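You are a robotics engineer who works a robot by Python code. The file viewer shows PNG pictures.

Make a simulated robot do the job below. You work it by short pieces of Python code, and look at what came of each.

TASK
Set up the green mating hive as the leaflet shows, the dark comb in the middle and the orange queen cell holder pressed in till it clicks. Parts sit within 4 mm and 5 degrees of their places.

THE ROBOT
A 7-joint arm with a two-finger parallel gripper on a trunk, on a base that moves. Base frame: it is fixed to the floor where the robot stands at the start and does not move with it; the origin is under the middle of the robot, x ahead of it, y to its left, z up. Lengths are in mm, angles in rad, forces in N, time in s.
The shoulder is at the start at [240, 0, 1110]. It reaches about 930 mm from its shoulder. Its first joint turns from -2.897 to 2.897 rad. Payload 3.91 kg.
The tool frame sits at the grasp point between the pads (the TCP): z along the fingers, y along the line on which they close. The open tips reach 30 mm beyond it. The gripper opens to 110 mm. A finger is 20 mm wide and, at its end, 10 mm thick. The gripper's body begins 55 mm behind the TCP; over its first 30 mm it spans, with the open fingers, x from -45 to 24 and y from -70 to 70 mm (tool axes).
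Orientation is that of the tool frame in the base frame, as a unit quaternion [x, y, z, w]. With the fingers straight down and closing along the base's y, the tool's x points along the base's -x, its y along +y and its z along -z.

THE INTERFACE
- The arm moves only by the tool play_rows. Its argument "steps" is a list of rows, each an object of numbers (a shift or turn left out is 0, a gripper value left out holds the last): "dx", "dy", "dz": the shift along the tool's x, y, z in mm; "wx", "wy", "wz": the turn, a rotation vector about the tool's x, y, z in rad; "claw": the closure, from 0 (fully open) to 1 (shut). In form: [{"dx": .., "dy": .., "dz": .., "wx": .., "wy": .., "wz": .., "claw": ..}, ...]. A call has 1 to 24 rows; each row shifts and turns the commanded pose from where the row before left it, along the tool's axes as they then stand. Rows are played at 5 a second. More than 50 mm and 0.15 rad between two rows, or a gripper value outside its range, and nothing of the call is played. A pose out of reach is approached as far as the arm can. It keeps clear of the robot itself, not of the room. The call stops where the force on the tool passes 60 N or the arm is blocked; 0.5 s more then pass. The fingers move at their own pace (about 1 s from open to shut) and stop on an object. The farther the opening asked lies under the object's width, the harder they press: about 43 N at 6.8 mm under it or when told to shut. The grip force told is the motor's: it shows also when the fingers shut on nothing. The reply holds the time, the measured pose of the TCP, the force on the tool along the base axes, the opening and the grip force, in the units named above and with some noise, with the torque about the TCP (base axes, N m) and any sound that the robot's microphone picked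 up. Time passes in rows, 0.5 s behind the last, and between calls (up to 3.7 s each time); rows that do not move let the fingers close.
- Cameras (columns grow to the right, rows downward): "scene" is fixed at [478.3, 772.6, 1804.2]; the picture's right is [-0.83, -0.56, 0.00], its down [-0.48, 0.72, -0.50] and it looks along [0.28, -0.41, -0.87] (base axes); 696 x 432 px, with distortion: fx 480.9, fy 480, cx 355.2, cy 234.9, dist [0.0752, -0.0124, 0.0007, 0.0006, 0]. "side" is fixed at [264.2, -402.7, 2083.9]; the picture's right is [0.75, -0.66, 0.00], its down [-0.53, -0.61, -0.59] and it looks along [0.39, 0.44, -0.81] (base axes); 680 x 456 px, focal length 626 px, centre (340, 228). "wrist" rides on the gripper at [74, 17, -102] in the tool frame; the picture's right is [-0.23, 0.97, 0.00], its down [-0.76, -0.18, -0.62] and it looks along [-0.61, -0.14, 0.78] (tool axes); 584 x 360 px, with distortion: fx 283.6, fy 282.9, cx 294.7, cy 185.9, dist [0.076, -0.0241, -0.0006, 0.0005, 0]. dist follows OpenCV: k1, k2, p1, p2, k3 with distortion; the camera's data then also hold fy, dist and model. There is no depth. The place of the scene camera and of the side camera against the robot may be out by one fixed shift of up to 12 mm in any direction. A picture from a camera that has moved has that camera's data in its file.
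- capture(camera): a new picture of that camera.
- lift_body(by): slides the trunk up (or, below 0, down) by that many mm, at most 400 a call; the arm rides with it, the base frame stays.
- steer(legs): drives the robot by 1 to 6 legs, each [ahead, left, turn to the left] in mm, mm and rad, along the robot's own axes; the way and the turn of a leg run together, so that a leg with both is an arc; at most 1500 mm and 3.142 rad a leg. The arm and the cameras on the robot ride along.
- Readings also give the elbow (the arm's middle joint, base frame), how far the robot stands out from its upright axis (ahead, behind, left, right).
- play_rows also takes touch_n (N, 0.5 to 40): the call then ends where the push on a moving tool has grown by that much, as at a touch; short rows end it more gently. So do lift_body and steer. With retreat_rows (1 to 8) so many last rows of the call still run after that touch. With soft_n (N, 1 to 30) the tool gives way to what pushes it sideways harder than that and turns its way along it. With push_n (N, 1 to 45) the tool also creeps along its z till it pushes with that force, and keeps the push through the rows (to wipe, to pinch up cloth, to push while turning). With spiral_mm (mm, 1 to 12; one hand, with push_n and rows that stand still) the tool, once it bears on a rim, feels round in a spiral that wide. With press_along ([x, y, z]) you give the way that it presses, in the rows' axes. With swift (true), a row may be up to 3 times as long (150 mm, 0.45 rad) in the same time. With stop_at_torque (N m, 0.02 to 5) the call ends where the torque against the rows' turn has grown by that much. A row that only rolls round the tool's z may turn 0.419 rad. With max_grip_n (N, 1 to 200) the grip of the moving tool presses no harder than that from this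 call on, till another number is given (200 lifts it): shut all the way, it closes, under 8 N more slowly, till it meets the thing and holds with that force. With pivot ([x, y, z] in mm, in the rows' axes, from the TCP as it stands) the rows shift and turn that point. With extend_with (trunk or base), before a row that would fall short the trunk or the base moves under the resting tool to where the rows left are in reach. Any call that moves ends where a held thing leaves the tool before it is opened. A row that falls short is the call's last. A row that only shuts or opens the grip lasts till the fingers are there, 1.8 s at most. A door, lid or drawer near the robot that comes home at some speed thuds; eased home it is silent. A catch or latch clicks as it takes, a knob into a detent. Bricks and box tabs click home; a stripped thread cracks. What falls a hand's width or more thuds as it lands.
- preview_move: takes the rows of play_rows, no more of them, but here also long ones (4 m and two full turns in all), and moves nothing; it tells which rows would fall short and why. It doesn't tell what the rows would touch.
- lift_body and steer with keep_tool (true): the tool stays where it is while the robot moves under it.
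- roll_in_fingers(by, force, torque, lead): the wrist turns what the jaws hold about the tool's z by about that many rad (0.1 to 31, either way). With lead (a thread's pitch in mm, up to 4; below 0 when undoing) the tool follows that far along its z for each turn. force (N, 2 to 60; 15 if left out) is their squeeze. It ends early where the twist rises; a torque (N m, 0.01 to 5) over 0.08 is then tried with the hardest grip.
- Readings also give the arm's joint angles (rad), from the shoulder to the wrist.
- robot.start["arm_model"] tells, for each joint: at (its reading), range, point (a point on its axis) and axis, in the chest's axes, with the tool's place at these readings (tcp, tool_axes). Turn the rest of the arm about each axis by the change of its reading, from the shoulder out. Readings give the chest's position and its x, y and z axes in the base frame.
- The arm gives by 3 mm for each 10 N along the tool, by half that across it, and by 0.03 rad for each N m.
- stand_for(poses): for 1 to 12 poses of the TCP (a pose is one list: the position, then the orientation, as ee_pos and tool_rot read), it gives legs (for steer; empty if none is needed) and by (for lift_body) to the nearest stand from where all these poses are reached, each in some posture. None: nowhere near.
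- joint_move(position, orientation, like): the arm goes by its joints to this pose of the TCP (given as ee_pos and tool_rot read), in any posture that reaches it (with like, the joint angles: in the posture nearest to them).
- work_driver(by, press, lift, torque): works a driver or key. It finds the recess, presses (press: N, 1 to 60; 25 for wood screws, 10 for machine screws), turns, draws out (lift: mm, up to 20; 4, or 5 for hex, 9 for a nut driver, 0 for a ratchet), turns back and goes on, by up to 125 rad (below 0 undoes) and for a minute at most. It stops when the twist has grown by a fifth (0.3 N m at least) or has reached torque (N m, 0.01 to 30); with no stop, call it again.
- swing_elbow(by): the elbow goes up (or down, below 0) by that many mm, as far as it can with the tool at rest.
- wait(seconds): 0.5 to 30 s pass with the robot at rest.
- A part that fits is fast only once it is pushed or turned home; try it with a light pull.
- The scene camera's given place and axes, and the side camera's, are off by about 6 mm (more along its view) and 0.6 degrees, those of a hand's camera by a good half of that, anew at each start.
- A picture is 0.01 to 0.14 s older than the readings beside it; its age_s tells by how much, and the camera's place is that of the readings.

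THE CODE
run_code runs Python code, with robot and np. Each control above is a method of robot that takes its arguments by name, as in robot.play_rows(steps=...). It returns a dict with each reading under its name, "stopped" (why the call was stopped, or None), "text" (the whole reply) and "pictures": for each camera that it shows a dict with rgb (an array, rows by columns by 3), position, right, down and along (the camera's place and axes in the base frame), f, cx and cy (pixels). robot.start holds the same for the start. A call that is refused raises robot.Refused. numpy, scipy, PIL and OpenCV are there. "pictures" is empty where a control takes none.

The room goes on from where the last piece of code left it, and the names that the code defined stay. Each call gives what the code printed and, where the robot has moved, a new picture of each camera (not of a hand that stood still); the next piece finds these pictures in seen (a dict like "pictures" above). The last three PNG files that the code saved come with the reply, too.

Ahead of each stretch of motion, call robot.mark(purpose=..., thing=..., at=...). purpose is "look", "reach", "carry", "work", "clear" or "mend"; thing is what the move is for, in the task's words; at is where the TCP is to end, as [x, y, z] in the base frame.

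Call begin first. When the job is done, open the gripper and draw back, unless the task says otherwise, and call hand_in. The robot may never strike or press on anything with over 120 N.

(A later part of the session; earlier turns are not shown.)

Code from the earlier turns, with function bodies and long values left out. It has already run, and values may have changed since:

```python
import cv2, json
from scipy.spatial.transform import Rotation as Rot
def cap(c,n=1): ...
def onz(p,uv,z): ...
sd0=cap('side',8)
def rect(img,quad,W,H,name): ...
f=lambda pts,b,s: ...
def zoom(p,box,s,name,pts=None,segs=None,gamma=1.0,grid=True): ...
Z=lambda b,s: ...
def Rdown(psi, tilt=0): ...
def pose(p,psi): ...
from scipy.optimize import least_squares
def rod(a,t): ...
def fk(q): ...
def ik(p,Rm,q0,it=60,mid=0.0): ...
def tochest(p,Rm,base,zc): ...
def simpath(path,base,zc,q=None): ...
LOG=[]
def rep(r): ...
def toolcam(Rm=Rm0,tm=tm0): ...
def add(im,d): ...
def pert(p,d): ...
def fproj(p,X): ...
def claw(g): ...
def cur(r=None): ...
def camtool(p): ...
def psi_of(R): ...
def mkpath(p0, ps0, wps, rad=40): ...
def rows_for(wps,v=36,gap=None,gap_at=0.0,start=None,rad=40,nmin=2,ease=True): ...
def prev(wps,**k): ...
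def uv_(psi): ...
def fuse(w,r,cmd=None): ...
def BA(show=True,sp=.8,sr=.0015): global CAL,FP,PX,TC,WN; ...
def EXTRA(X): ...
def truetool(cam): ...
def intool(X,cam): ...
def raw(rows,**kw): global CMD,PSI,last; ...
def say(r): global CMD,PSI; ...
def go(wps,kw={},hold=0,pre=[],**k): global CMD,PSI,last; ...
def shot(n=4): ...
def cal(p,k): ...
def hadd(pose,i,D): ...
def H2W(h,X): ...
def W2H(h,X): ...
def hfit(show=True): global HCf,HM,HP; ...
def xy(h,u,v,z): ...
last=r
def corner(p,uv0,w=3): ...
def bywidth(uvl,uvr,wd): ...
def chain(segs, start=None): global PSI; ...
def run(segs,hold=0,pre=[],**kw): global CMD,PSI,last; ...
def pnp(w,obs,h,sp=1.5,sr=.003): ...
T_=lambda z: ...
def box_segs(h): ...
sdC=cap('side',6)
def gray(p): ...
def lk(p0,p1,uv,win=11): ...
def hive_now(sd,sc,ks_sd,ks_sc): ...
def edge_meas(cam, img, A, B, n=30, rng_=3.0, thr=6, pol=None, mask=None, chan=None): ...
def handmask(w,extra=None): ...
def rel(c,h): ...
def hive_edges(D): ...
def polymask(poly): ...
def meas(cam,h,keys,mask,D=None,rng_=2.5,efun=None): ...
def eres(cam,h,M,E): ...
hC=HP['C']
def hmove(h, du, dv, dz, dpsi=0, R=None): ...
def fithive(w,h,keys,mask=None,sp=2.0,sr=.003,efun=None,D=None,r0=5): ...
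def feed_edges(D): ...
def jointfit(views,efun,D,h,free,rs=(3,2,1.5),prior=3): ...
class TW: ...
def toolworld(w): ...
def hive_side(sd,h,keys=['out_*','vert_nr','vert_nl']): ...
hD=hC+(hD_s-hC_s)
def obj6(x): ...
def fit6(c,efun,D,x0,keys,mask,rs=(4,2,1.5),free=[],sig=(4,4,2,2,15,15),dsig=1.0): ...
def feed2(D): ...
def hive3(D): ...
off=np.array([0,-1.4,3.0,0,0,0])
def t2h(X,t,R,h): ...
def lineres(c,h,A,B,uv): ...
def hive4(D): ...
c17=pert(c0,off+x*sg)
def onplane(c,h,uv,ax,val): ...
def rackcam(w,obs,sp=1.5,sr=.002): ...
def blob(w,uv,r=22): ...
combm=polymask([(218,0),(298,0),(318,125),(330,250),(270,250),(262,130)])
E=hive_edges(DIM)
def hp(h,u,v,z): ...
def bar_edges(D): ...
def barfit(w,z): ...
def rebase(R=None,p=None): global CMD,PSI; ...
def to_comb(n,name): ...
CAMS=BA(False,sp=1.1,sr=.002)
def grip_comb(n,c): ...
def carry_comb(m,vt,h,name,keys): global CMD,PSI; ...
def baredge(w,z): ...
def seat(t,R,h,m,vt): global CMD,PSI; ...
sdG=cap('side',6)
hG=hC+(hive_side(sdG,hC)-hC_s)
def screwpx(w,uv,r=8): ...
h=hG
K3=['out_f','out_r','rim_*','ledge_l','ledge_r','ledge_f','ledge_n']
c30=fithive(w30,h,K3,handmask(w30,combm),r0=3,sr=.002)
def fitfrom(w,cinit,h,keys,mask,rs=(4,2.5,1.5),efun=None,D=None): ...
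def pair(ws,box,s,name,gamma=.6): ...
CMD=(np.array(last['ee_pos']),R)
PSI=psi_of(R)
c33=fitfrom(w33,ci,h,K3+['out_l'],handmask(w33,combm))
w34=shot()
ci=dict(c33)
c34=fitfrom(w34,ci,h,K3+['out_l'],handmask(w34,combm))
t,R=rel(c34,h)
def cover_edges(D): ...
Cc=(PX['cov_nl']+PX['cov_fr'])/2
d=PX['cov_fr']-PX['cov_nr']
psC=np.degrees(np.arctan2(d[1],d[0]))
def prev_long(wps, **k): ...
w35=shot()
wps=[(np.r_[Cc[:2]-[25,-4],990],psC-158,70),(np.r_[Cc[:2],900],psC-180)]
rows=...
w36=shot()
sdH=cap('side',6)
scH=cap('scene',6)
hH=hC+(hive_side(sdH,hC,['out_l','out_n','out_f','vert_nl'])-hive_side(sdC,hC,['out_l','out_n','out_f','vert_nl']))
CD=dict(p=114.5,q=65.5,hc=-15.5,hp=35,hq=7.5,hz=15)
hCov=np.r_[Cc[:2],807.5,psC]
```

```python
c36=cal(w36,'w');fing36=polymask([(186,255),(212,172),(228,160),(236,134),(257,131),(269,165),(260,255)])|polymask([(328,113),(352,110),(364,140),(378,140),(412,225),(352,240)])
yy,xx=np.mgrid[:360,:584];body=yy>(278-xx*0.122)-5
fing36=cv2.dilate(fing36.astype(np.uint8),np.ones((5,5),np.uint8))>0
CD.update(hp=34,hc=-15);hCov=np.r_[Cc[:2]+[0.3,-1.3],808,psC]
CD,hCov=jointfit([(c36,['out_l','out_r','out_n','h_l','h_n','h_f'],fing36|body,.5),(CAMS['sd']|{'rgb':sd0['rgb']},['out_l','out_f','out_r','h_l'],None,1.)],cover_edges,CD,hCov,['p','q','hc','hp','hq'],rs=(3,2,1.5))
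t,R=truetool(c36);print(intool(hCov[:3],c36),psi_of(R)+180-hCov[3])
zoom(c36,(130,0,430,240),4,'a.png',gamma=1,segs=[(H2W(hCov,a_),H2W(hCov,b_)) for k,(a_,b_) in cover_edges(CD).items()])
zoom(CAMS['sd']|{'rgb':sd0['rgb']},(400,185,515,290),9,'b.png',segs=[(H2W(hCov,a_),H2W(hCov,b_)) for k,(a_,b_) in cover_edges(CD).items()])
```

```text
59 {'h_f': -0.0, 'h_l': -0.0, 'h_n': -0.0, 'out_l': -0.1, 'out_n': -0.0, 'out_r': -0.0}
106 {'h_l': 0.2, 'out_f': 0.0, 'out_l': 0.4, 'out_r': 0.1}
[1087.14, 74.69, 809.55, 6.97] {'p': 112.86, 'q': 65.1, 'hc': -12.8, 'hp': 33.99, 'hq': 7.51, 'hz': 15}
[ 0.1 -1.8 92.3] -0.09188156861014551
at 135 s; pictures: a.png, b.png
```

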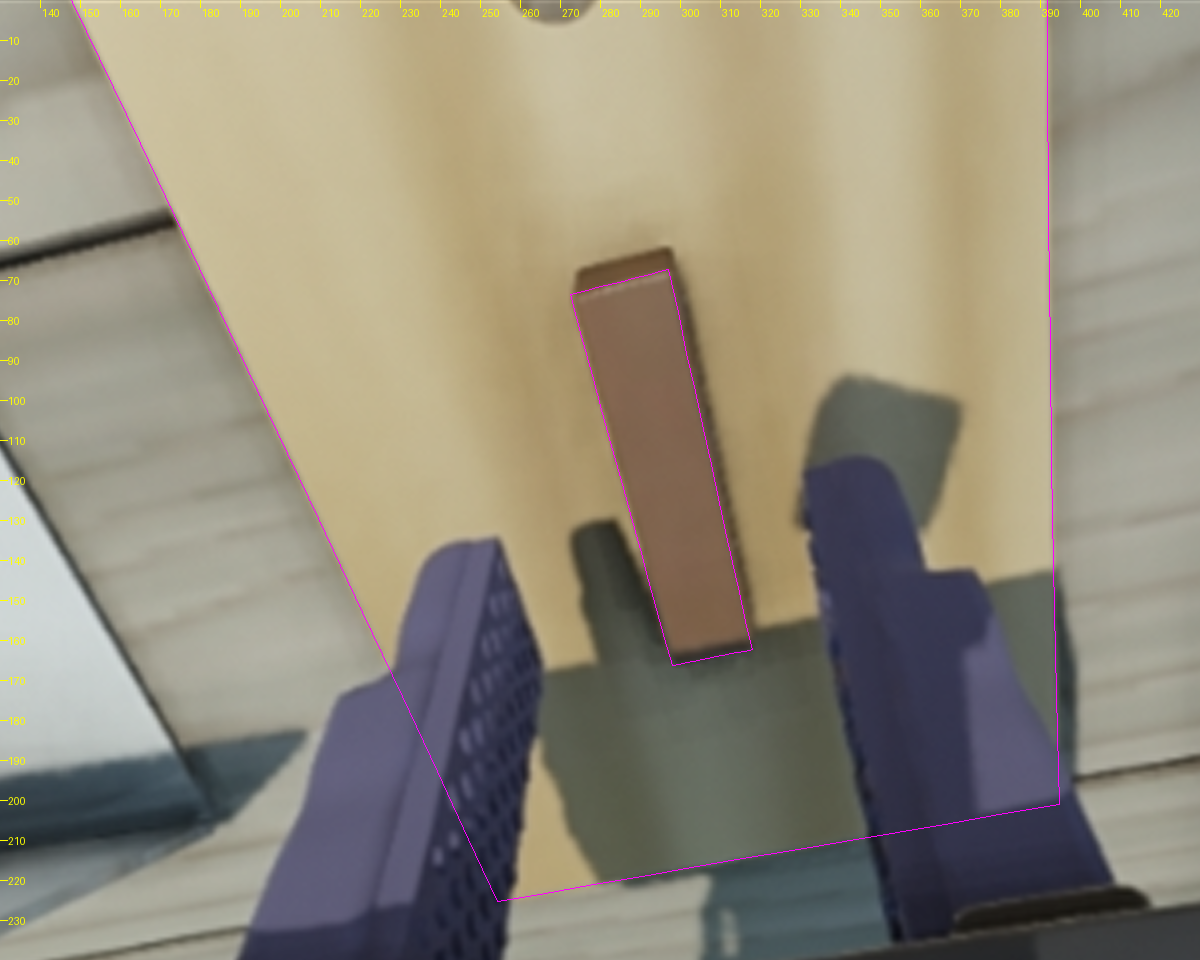

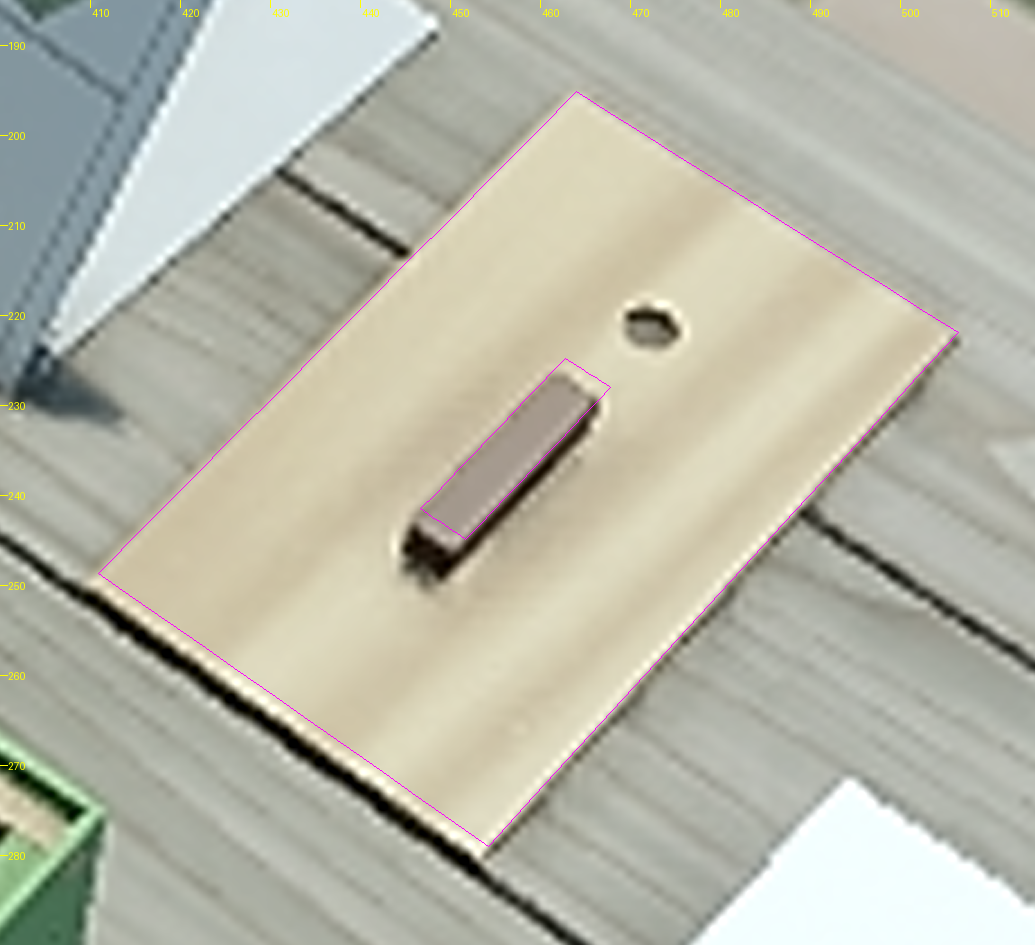

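```python
m=np.array([2.2,-1.8,60.3])
raw([{'dx':m[0]*f_,'dy':m[1]*f_,'dz':m[2]*f_} for f_ in(.18,.3,.28,.16,.06,.02)]+[{'claw':1.0}],max_grip_n=200)
w37=shot()
CD.update(p=115,hc=-15)
xC,EC=fit6(toolworld(w37),cover_edges,CD,[0,0,-32,180,0,0],['out_l','out_r','h_f','h_l','h_r'],handmask(w37),sig=(3,2,2,1,5,5),free=['q'],dsig=.01)
zoom(toolworld(w37),(60,0,520,260),3,'a.png',segs=list(EC.values()))
```

```text
stopped: None | aim [1089.    77.9  839.7] -172.9 | ee [1090.2   77.   841.6] rot err [-5.6 -6.4 -4.1]
  F [0.1, 0.5, 0.1] T [-0.06, -0.07, -0.01] gap 15.4 43.6 q [0.73, 1.623, -1.855, 1.07, -1.391, 1.342, 0.192] t 136.6
fit6 [0.29, -0.07, -33.24, 180.04, -2.1, -5.84, 65.1] 49 {'h_f': 0.0, 'h_l': -0.2, 'out_l': 0.0, 'out_r': -0.1}
at 137 s; pictures: scene, wrist, side, a.png
```

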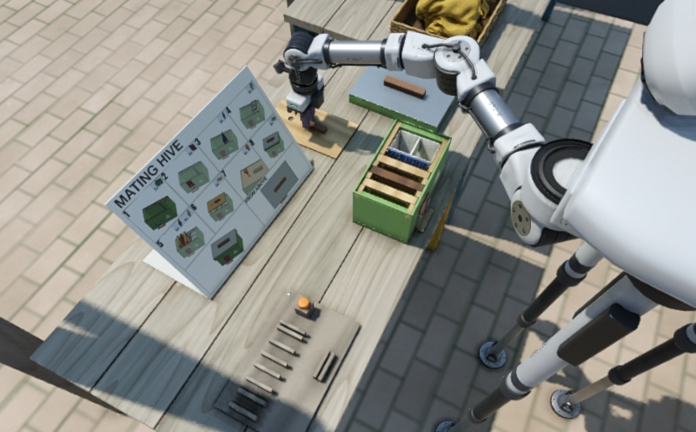

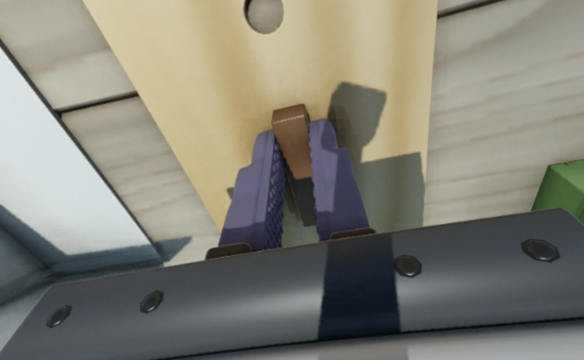

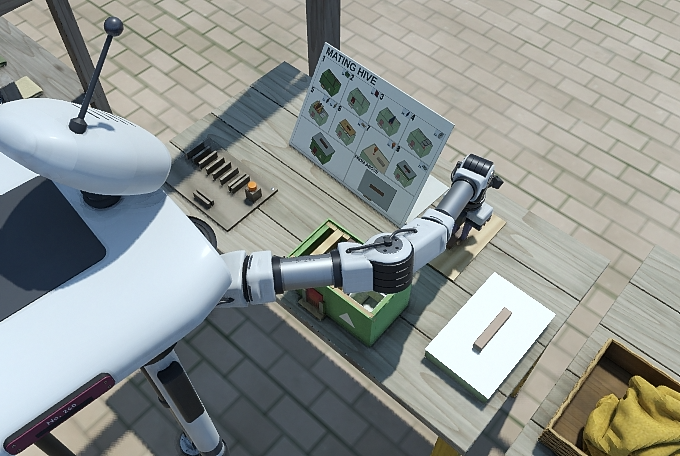

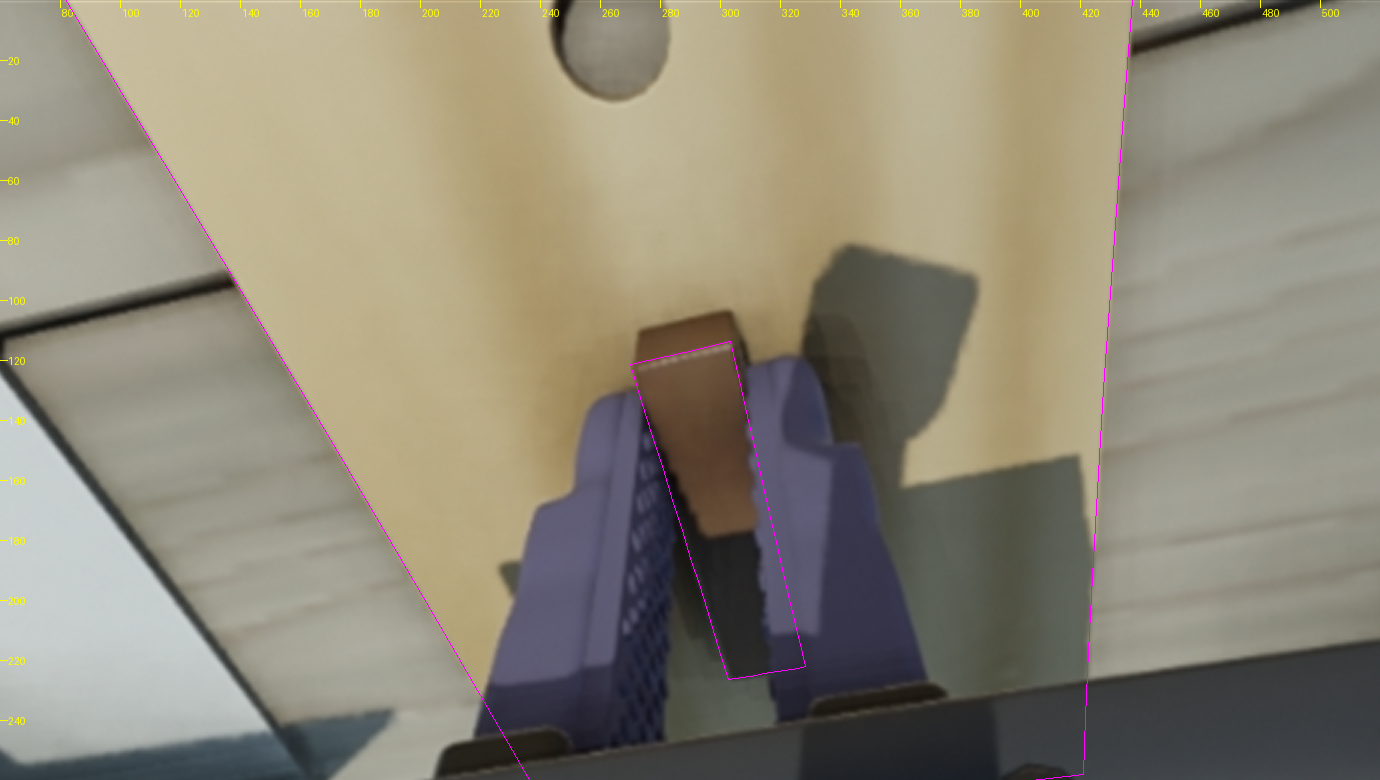

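```python
hH=hC+(hive_side(sdH,hC,['out_l','out_n','out_f','vert_nl'])-hive_side(sdC,hC,['out_l','out_n','out_f','vert_nl']))
c35=fithive(w35,hG,['out_*','rim_*','ledge_*'],handmask(w35),r0=3);rel(c35,hG)
hH=(hG+hH)/2;print(hH)
rebase(p=(CMD[0]+np.array(last['ee_pos']))/2)
p0=CMD[0].copy()
wps=[(p0+[0,0,25],PSI,12),(np.array([1075,77,990.]),PSI,50),(np.array([1000,90,1015.]),-168,50),(xy(hH,0,0,1015),hH[3]-90,22),(xy(hH,0,0,978),hH[3]-90)]
assert prev_long(wps,v=38)
robot.mark(purpose='carry',thing='inner cover',at=xy(hH,0,0,962).round(1).tolist())
go(wps,v=38)
w38=shot();sd38=cap('side',8);sc38=cap('scene',8)
zoom(cal(w38,'w'),(40,0,520,260),3,'a.png',gamma=.8,segs=[(H2W(hH,a_),H2W(hH,b_)) for k,(a_,b_) in E.items() if k[:3] in('out','rim')])
zoom(sd38,(275,205,425,355),7,'b.png',gamma=.8);zoom(sc38,(340,105,470,235),8,'c.png',gamma=.8)
```

```text
fit 179 med 0.19 [ 0.6 -1.8  3.2 -2.   5.   1.6] {'out_f': -0.8, 'out_n': 1.2, 'out_l': -0.9}
tool in hive [12.1 66.7 89.5] yaw -8.14 tilt [ 0.2 -7.9]
[767.2 132.8 927.7   8.1]
20 every row is in reach
20 rows stopped: None | aim [767.2 132.8 978. ] -81.9 | ee [767.  131.4 980.3] rot err [0.  0.  3.9]
  F [-0.5, 0.5, -0.6] T [-0.03, -0.01, 0.01] gap 15.4 43.1 q [1.484, 1.772, -1.41, 2.37, -1.316, 1.539, -0.819] t 141.0
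at 141 s; pictures: scene, wrist, side, a.png, b.png, c.png
```

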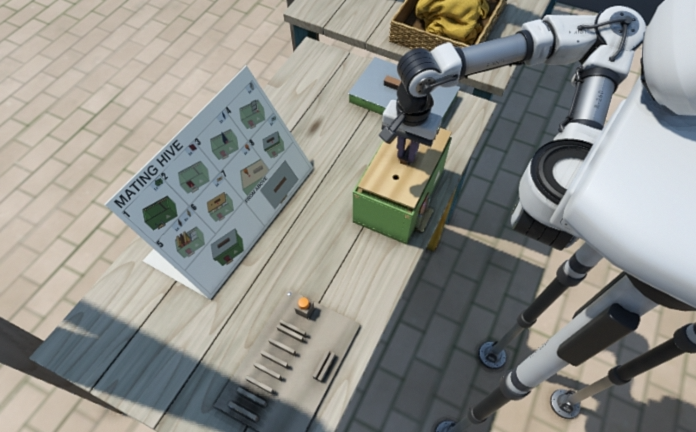

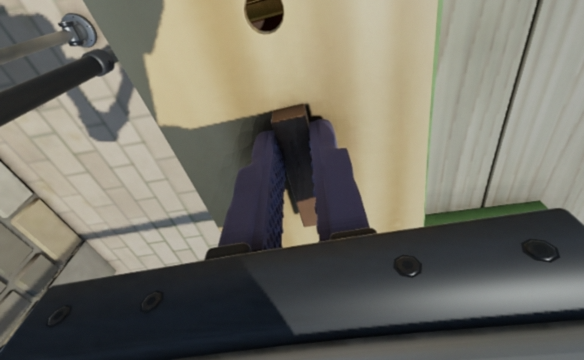

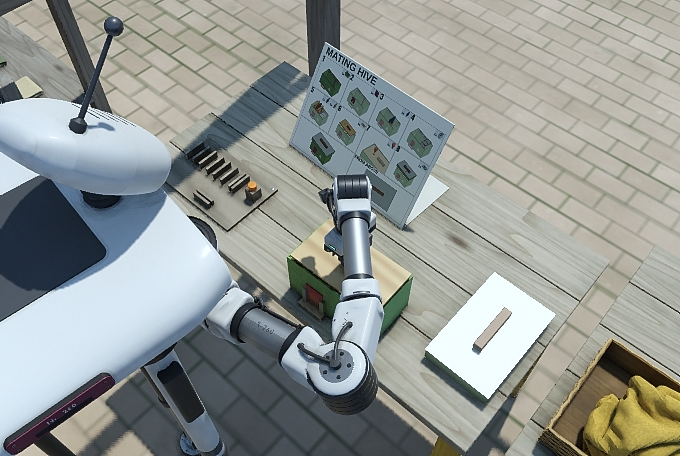

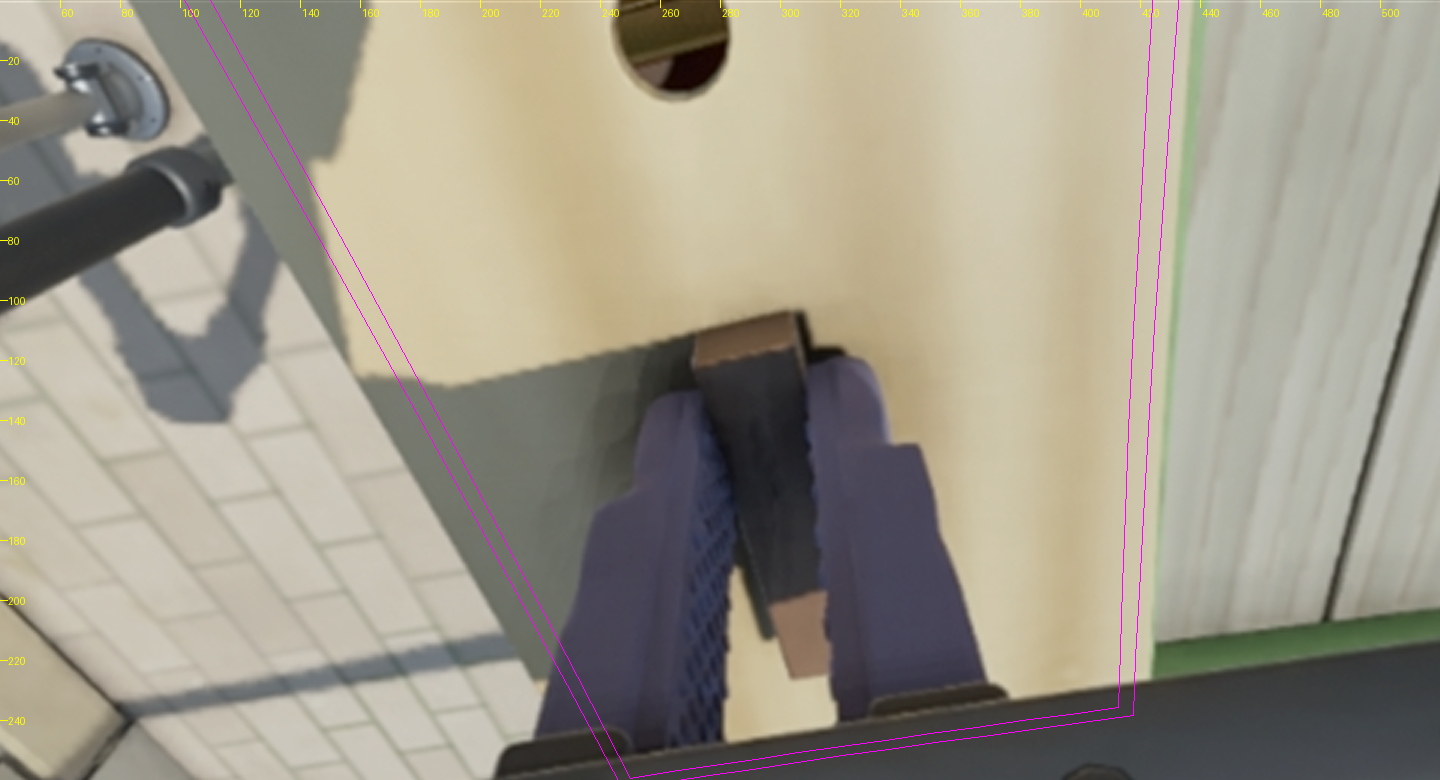

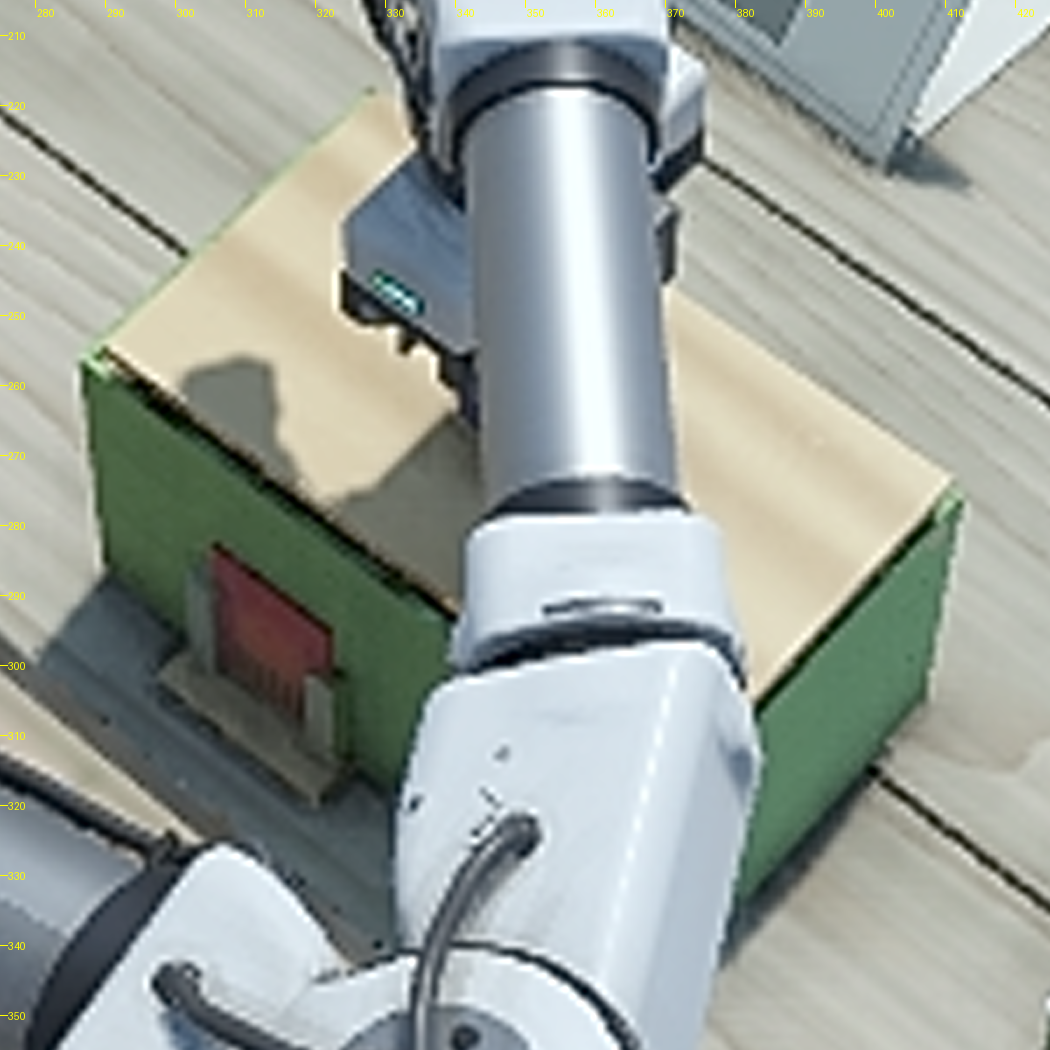

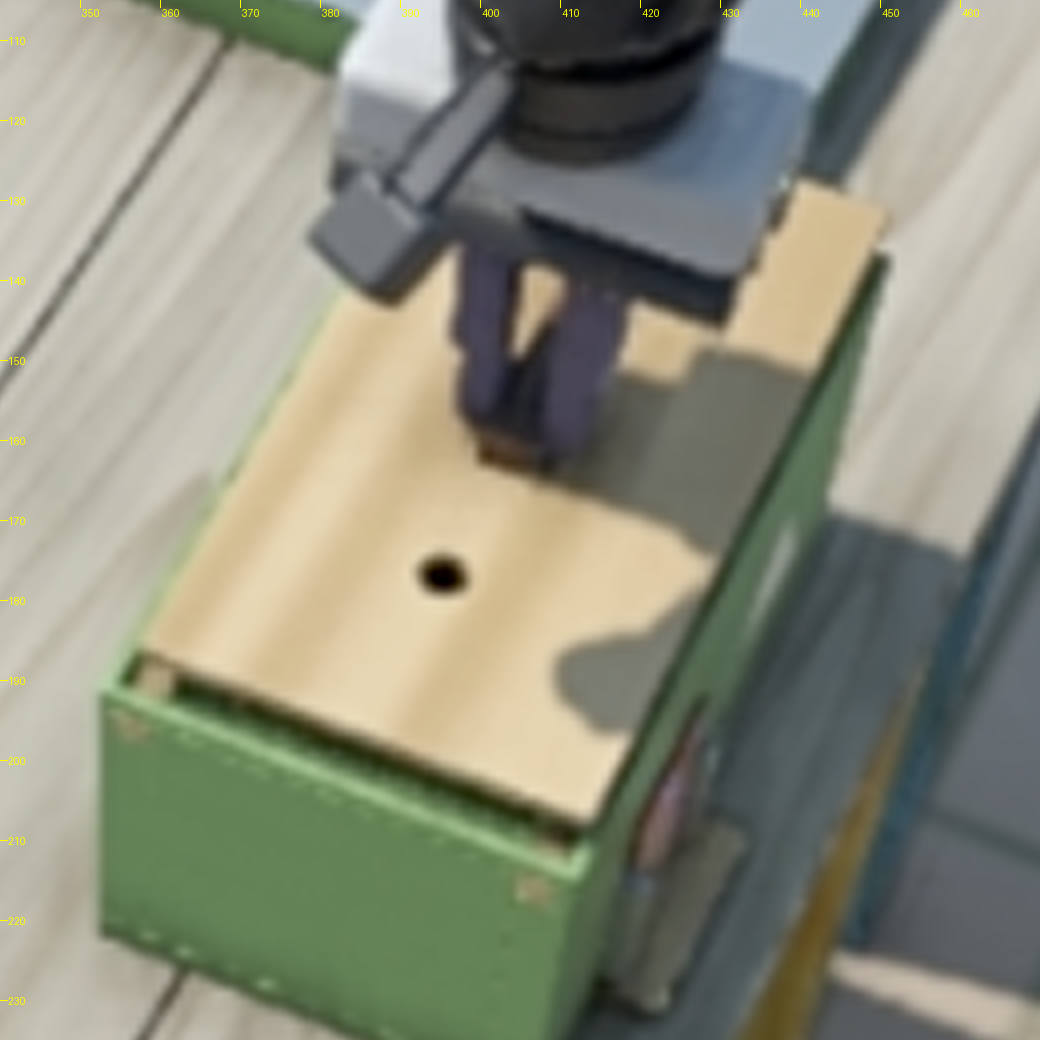

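```python
def camshift(cam,img,h,keys,mask=None):
    c0=cam|{'rgb':img['rgb']};x=np.zeros(3)
    for rg in(1.6,1.2,1.2):
        c=pert(c0,np.r_[x[:2],0,0,0,x[2]/1e3]);M=meas(c,h,keys,mask,rng_=rg)
        s=least_squares(lambda x:np.r_[eres(pert(c0,np.r_[x[:2],0,0,0,x[2]/1e3]),h,M,E)/.4,x/5],x,loss='soft_l1');x=s.x
    c=pert(c0,np.r_[x[:2],0,0,0,x[2]/1e3]);e=eres(c,h,M,E);print(x,{kk:(sum(m[0]==kk for m in M),round(float(np.median([v for v,m in zip(e,M) if m[0]==kk])),2)) for kk in {m[0] for m in M}});return c
def pm(poly,shape):
    m=np.zeros(shape,np.uint8);cv2.fillPoly(m,[np.int32(poly)],1);return m>0
# has the hive moved between the reference pictures and now?
n,er=lk(sdG,sd38,[(290,285),(310,290),(320,318),(407,300)],9);print((n-[(290,285),(310,290),(320,318),(407,300)]).round(2).tolist())
n,er=lk(scH,sc38,[(353,222),(407,242),(406,216),(356,196)],9);print((n-[(353,222),(407,242),(406,216),(356,196)]).round(2).tolist())
csd=camshift(CAMS['sd'],sdG,hH,['out_*'],pm([(280,245),(300,235),(305,262),(285,262)],(456,680)));csc=camshift(CAMS['sc'],scH,hH,['out_*'])
armsd=pm([(322,200),(378,200),(375,275),(387,310),(385,360),(325,360),(335,280),(320,250)],(456,680));armsc=pm([(375,100),(443,100),(440,135),(430,150),(375,150)],(432,696))
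CD2=CD|{'q':65,'p':115}
hc0=np.r_[hH[:2],hH[2]+15,hH[3]+90]
CDx,hCv=jointfit([(csd|{'rgb':sd38['rgb']},['out_*'],armsd,.8),(csc|{'rgb':sc38['rgb']},['out_*'],armsc,.8)],cover_edges,CD2,hc0,['p','q'],rs=(1.3,1.3,1.3),prior=.5)
print('cover in hive',W2H(hH,hCv[:3]),hCv[3]-90-hH[3])
sg_=[(H2W(hCv,a_),H2W(hCv,b_)) for k,(a_,b_) in cover_edges(CDx).items() if k[:3]=='out']+[(H2W(hH,a_),H2W(hH,b_)) for k,(a_,b_) in E.items() if k[:3]=='out']
zoom(csd|{'rgb':sd38['rgb']},(280,210,420,325),8,'b.png',gamma=.8,segs=sg_);zoom(csc|{'rgb':sc38['rgb']},(345,115,460,225),9,'c.png',gamma=.8,segs=sg_)
# wrist: far rim edge against the cover in the hand
ct=toolworld(w38)
xC,EC=fit6(ct,cover_edges,CD2,xC[:6],['out_l','out_r','h_f'],handmask(w38),rs=(1.5,1.2),sig=(1,1,1,.5,4,4))
for zz in(-46,-48,-50):
    A_=onz(ct,(441,5),zz);B_=onz(ct,(425,205),zz)
    o=edge_meas(ct,ct['rgb'],A_,B_,14,3,3,chan=np.array([.5,-1,.5]),pol=1)+edge_meas(ct,ct['rgb'],A_,B_,14,3,3,chan=np.array([.5,-1,.5]),pol=1)[:0]
    print(zz,[onz(ct,q,zz)[:2].round(1).tolist() for x,q,n in o])
zoom(w38,(410,0,455,230),5,'a.png')
```

```text
[[0.02, 0.03], [0.04, -0.0], [-0.16, -0.22], [0.01, -0.02]]
[[0.01, -0.0], [-0.01, 0.0], [-0.42, -0.66], [0.04, -0.31]]
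[ 0.3 -0.2  0.8] {'out_n': (37, -0.3), 'out_l': (15, -0.3), 'out_r': (23, 0.2), 'out_f': (40, 0.3)}
[-0.3 -0.8  1.3] {'out_n': (37, -0.11), 'out_l': (23, -0.13), 'out_r': (13, 0.46), 'out_f': (40, 0.12)}
68 {'out_f': -0.1, 'out_l': 0.5, 'out_n': -0.0, 'out_r': 0.0}
81 {'out_f': 0.0, 'out_l': -0.1, 'out_n': 1.0, 'out_r': -0.1}
[766.79, 128.81, 944.2, 98.67] {'p': 116.08, 'q': 66.04, 'hc': -15, 'hp': 33.99, 'hq': 7.51, 'hz': 15}
cover in hive [-0.9 -3.9 16.5] 0.5473574035030779
fit6 [0.87, 0.05, -32.96, 180.1, -1.94, -7.84] 42 {'h_f': 0.0, 'out_l': 0.0, 'out_r': -0.0}
-46 [[-27.2, 70.0], [-19.0, 69.9], [-10.8, 69.9], [-2.6, 69.9], [5.6, 69.9], [13.8, 69.8], [22.0, 69.8], [30.2, 69.8], [38.4, 69.8], [46.6, 69.7], [54.9, 69.8], [63.1, 69.8], [71.3, 69.8]]
-48 [[-26.6, 70.8], [-18.3, 70.7], [-10.0, 70.6], [-1.7, 70.6], [6.7, 70.7], [15.0, 70.6], [23.3, 70.6], [31.6, 70.6], [40.0, 70.5], [48.3, 70.5], [56.6, 70.6], [64.9, 70.6], [73.3, 70.5]]
-50 [[-26.0, 71.5], [-17.6, 71.5], [-9.1, 71.4], [-0.7, 71.4], [7.7, 71.4], [16.2, 71.4], [24.6, 71.4], [33.0, 71.4], [41.5, 71.3], [49.9, 71.2], [58.4, 71.3], [66.8, 71.3], [75.2, 71.3]]
at 141 s; pictures: b.png, c.png, a.png
```

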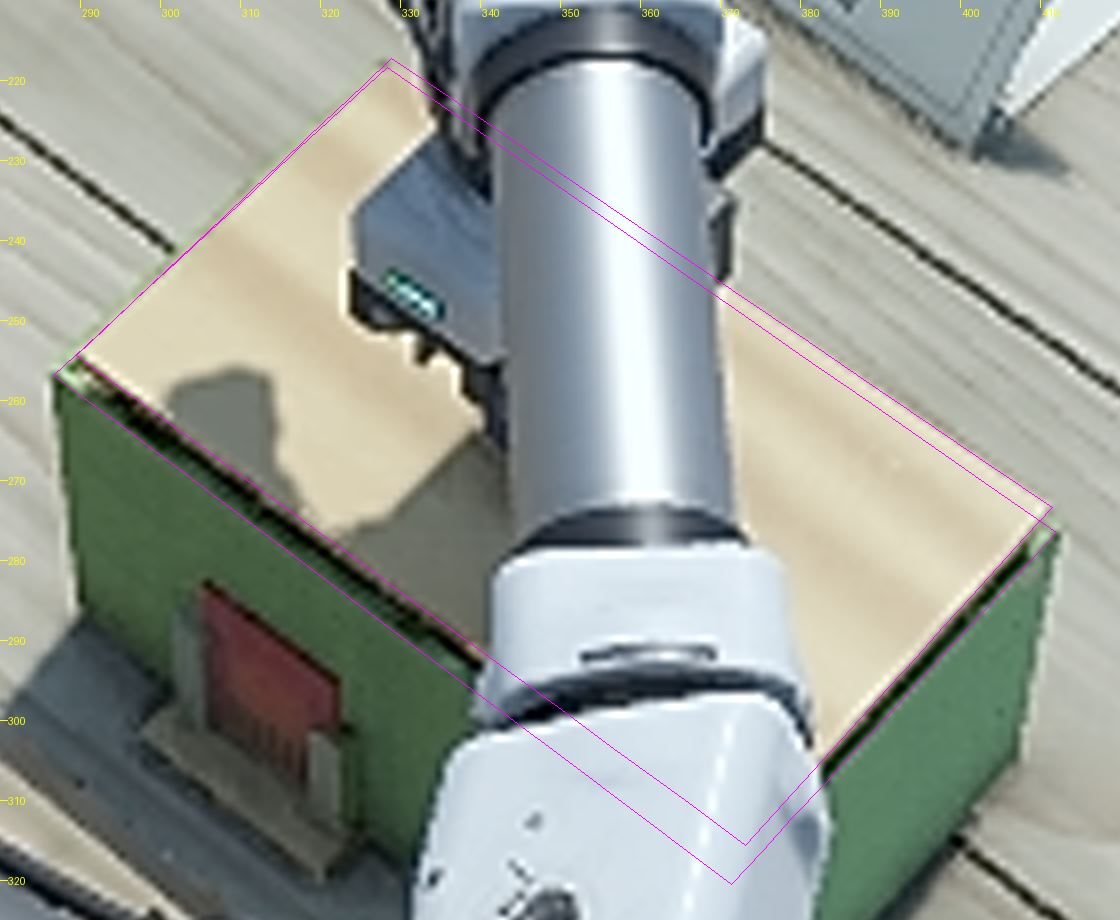

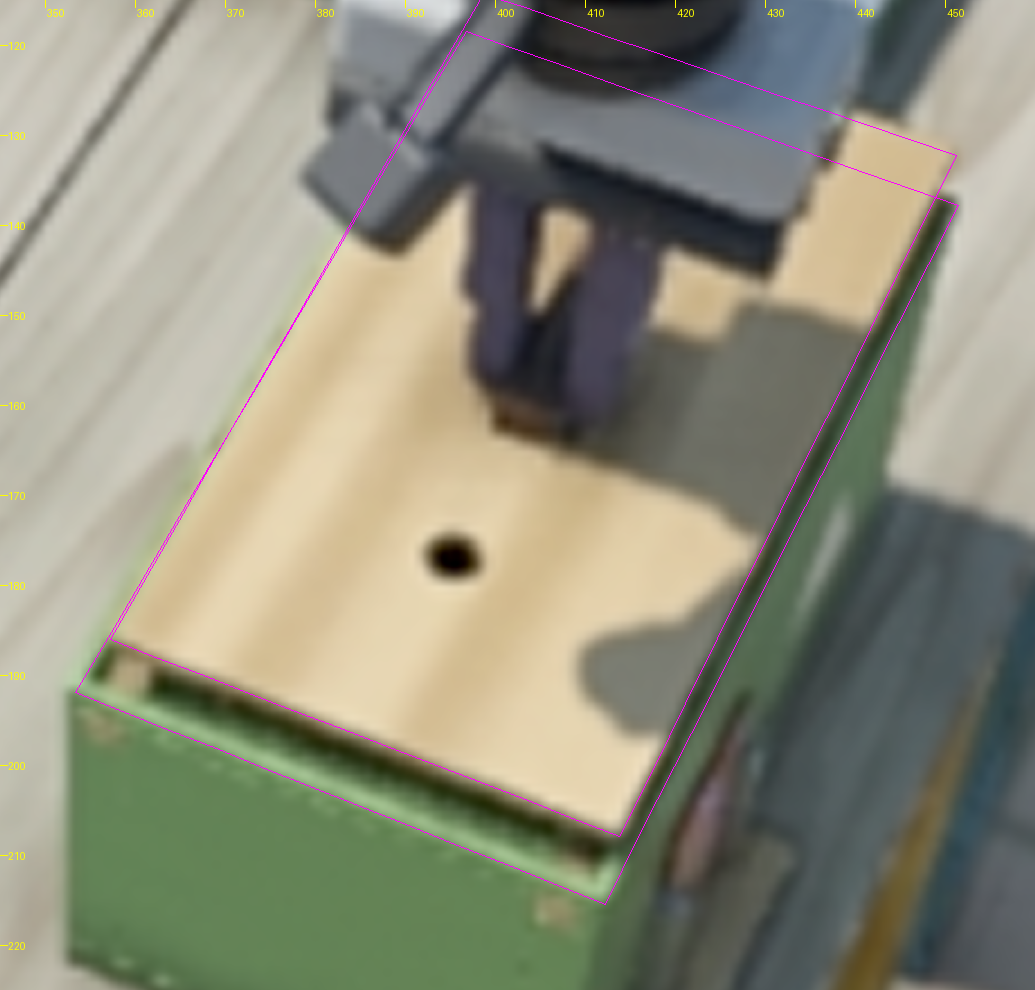

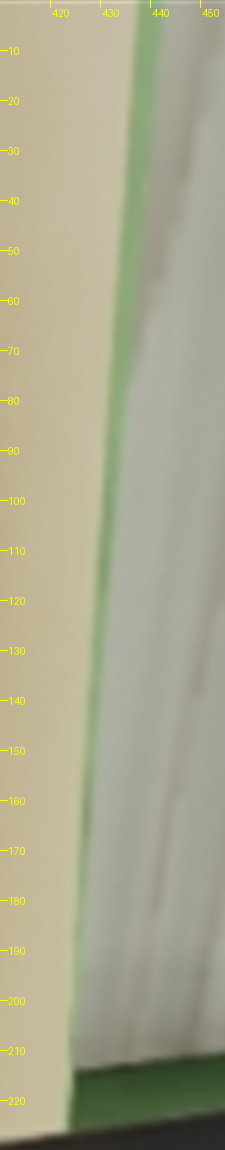

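```python
def rimline(w,zz,uv0,uv1):
    ct=toolworld(w);A_=onz(ct,uv0,zz);B_=onz(ct,uv1,zz)
    o=edge_meas(ct,ct['rgb'],A_,B_,16,2.5,2,chan=np.array([.5,-1,.5]),pol=-1);Pq=np.array([onz(ct,q,zz)[:2] for x,q,n in o]);k=np.polyfit(Pq[:,0],Pq[:,1],1);print(zz,Pq.round(1).tolist(),'at0 %.2f slope %.2f deg'%(k[1],np.degrees(k[0])));return k
rimline(w38,-49.3,(442.5,5),(427.5,170))
print(camtool(w38)[1].apply([0,0,1])*1e3,psi_of(camtool(w38)[1])+90-hH[3],W2H(hH,camtool(w38)[0]))
# v from the roof edge, tied to the hive in the feeder picture
for nm,c,uvs in(('w17',c17,[(520,195),(580,187)]),):
    o=edge_meas(c,c['rgb'],onz(c,uvs[0],803),onz(c,uvs[1],803),6,5,5);print([W2H(hD,onz(c,q,803)).round(1).tolist() for x,q,n in o])
c=pert(cal(w38,'w'),off);o=edge_meas(c,c['rgb'],onz(c,(435,213),803),onz(c,(535,202),803),8,5,5);print([W2H(hH,onz(c,q,803)).round(1).tolist() for x,q,n in o],W2H(hH,truetool(c)[0]),hD,hH)
zoom(w38,(235,0,295,40),16,'a.png',gamma=.5)
```

```text
-49.3 [[-35.2, 73.0], [-29.8, 73.0], [-24.4, 72.9], [-19.0, 73.0], [-13.6, 72.9], [-8.1, 72.9], [-2.7, 72.9], [2.7, 72.9], [8.2, 72.9], [13.6, 72.9], [19.0, 72.8], [24.4, 72.8], [29.8, 72.8], [35.3, 72.8], [40.7, 72.9], [46.1, 72.9]] at0 72.91 slope -0.10 deg
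[   -1.2    -0.8 -1000. ] 0.21824029545911827 [-0.3 -1.7 52.9]
[[205.1, -227.2, -124.7], [214.1, -227.6, -124.7]]
[[138.3, -226.4, -124.7], [153.3, -227.1, -124.7], [168.3, -227.8, -124.7], [183.2, -228.1, -124.7], [198.3, -228.9, -124.7], [213.2, -229.3, -124.7], [228.1, -229.9, -124.7], [243.1, -230.6, -124.7]] [-0.5 -2.4 49.7] [766.8 133.1 927.7   8. ] [767.2 132.8 927.7   8.1]
at 141 s; pictures: a.png
```

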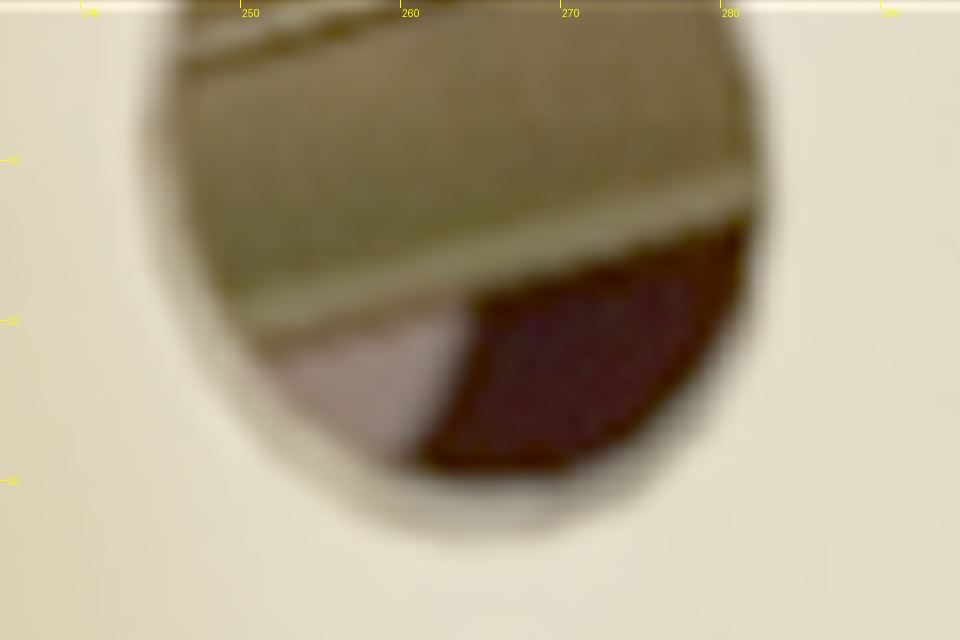

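```python
a=Z((100,0),4)
print('dark left edge',[W2H(hG,onz(c30,a(*uv),hG[2]-7.5)).round(1).tolist() for uv in((338,33),(517,484),(585,655))])
o=edge_meas(c35,c35['rgb'],H2W(hG,[-10,49.5,-7.5]),H2W(hG,[60,49.5,-7.5]),8,2.5,3);print([W2H(hG,onz(c35,q,hG[2]-7.5))[1].round(1) for x,q,n in o])
ct=toolworld(w38);b=Z((235,0),16)
for zz in(-55.5,-57.5):print([onz(ct,b(*uv),zz).round(1).tolist() for uv in((300,348),(470,296),(700,238))])
def holefit(c,z,c0,r0=8):
    th=np.linspace(0,2*np.pi,40,endpoint=False);Pq=[]
    for t_ in th:
        u_=np.array([np.cos(t_),np.sin(t_),0]);tt=np.array([-u_[1],u_[0],0]);X=np.r_[c0,z]+r0*u_
        o=edge_meas(c,c['rgb'],X-tt*.3,X+tt*.3,2,3,4)
        if o:Pq.append(onz(c,o[0][1],z)[:2])
    Pq=np.array(Pq);s=least_squares(lambda x:np.linalg.norm(Pq-x[:2],axis=1)-x[2],np.r_[c0,r0],loss='soft_l1',f_scale=.15);return s.x,Pq
print([onz(ct,b(*uv),-33.4).round(1).tolist() for uv in((143,110),(490,542),(778,200),(250,390),(690,450))])
```

```text
dark left edge [[-63.2, 48.8, -7.5], [-18.3, 48.2, -7.5], [6.4, 48.0, -7.5]]
[np.float64(48.8), np.float64(48.8), np.float64(48.8), np.float64(48.8), np.float64(48.8), np.float64(48.7), np.float64(48.7), np.float64(50.4)]
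[[-51.4, -8.2, -55.5], [-51.6, -3.0, -55.5], [-51.4, 3.8, -55.5]]
[[-51.2, -8.5, -57.5], [-51.3, -3.3, -57.5], [-51.2, 3.7, -57.5]]
[[-59.6, -6.9, -33.4], [-49.1, -1.4, -33.4], [-54.4, 7.5, -33.4], [-53.6, -6.3, -33.4], [-49.9, 4.0, -33.4]]
at 141 s; pictures: none, as the robot has not moved
```

```python
rebase(p=(CMD[0]+np.array(last['ee_pos']))/2)
raw([hmove(hH,1.4,1.9,-4,-.12),hmove(hH,1.3,1.8,-3,-.12),hmove(hH,0,0,-1.5)],touch_n=5)
w39=shot();sd39=cap('side',8);sc39=cap('scene',8)
pair([w38,w39],(235,0,295,40),11,'a.png',.5)
pair([w38,w39],(410,0,460,230),4,'b.png',1)
hc0=np.r_[hH[:2],hH[2]+8,hH[3]+90]
CDx,hCv=jointfit([(csd|{'rgb':sd39['rgb']},['out_*'],armsd,.8),(csc|{'rgb':sc39['rgb']},['out_*'],armsc,.8)],cover_edges,CD2|{'p':116,'q':66},hc0,['p','q'],rs=(1.3,1.3,1.3),prior=.3)
print('cover in hive',W2H(hH,hCv[:3]),hCv[3]-90-hH[3]);print(camtool(w39)[0])
zoom(sc39,(345,115,460,225),8,'c.png',gamma=.8)
```

```text
stopped: None | aim [769.2 136.1 970.7] -81.9 | ee [769.7 137.2 971.7] rot err [ 3.4  1.8 -4.2]
  F [1.4, -0.3, 0.0] T [-0.02, 0.04, -0.02] gap 15.4 43.3 q [1.463, 1.766, -1.435, 2.372, -1.335, 1.525, -0.792] t 142.1
68 {'out_f': -0.0, 'out_l': 0.3, 'out_n': -0.1, 'out_r': 0.2}
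83 {'out_f': 0.1, 'out_l': -0.1, 'out_n': 0.3, 'out_r': -0.1}
[769.81, 134.18, 936.76, 98.14] {'p': 115.93, 'q': 66.02, 'hc': -15, 'hp': 33.99, 'hq': 7.51, 'hz': 15}
cover in hive [2.8 1.  9.1] 0.013649601990515237
[769.6 137.2 971.5]
at 142 s; pictures: scene, wrist, side, t.png, b.png, c.png
```

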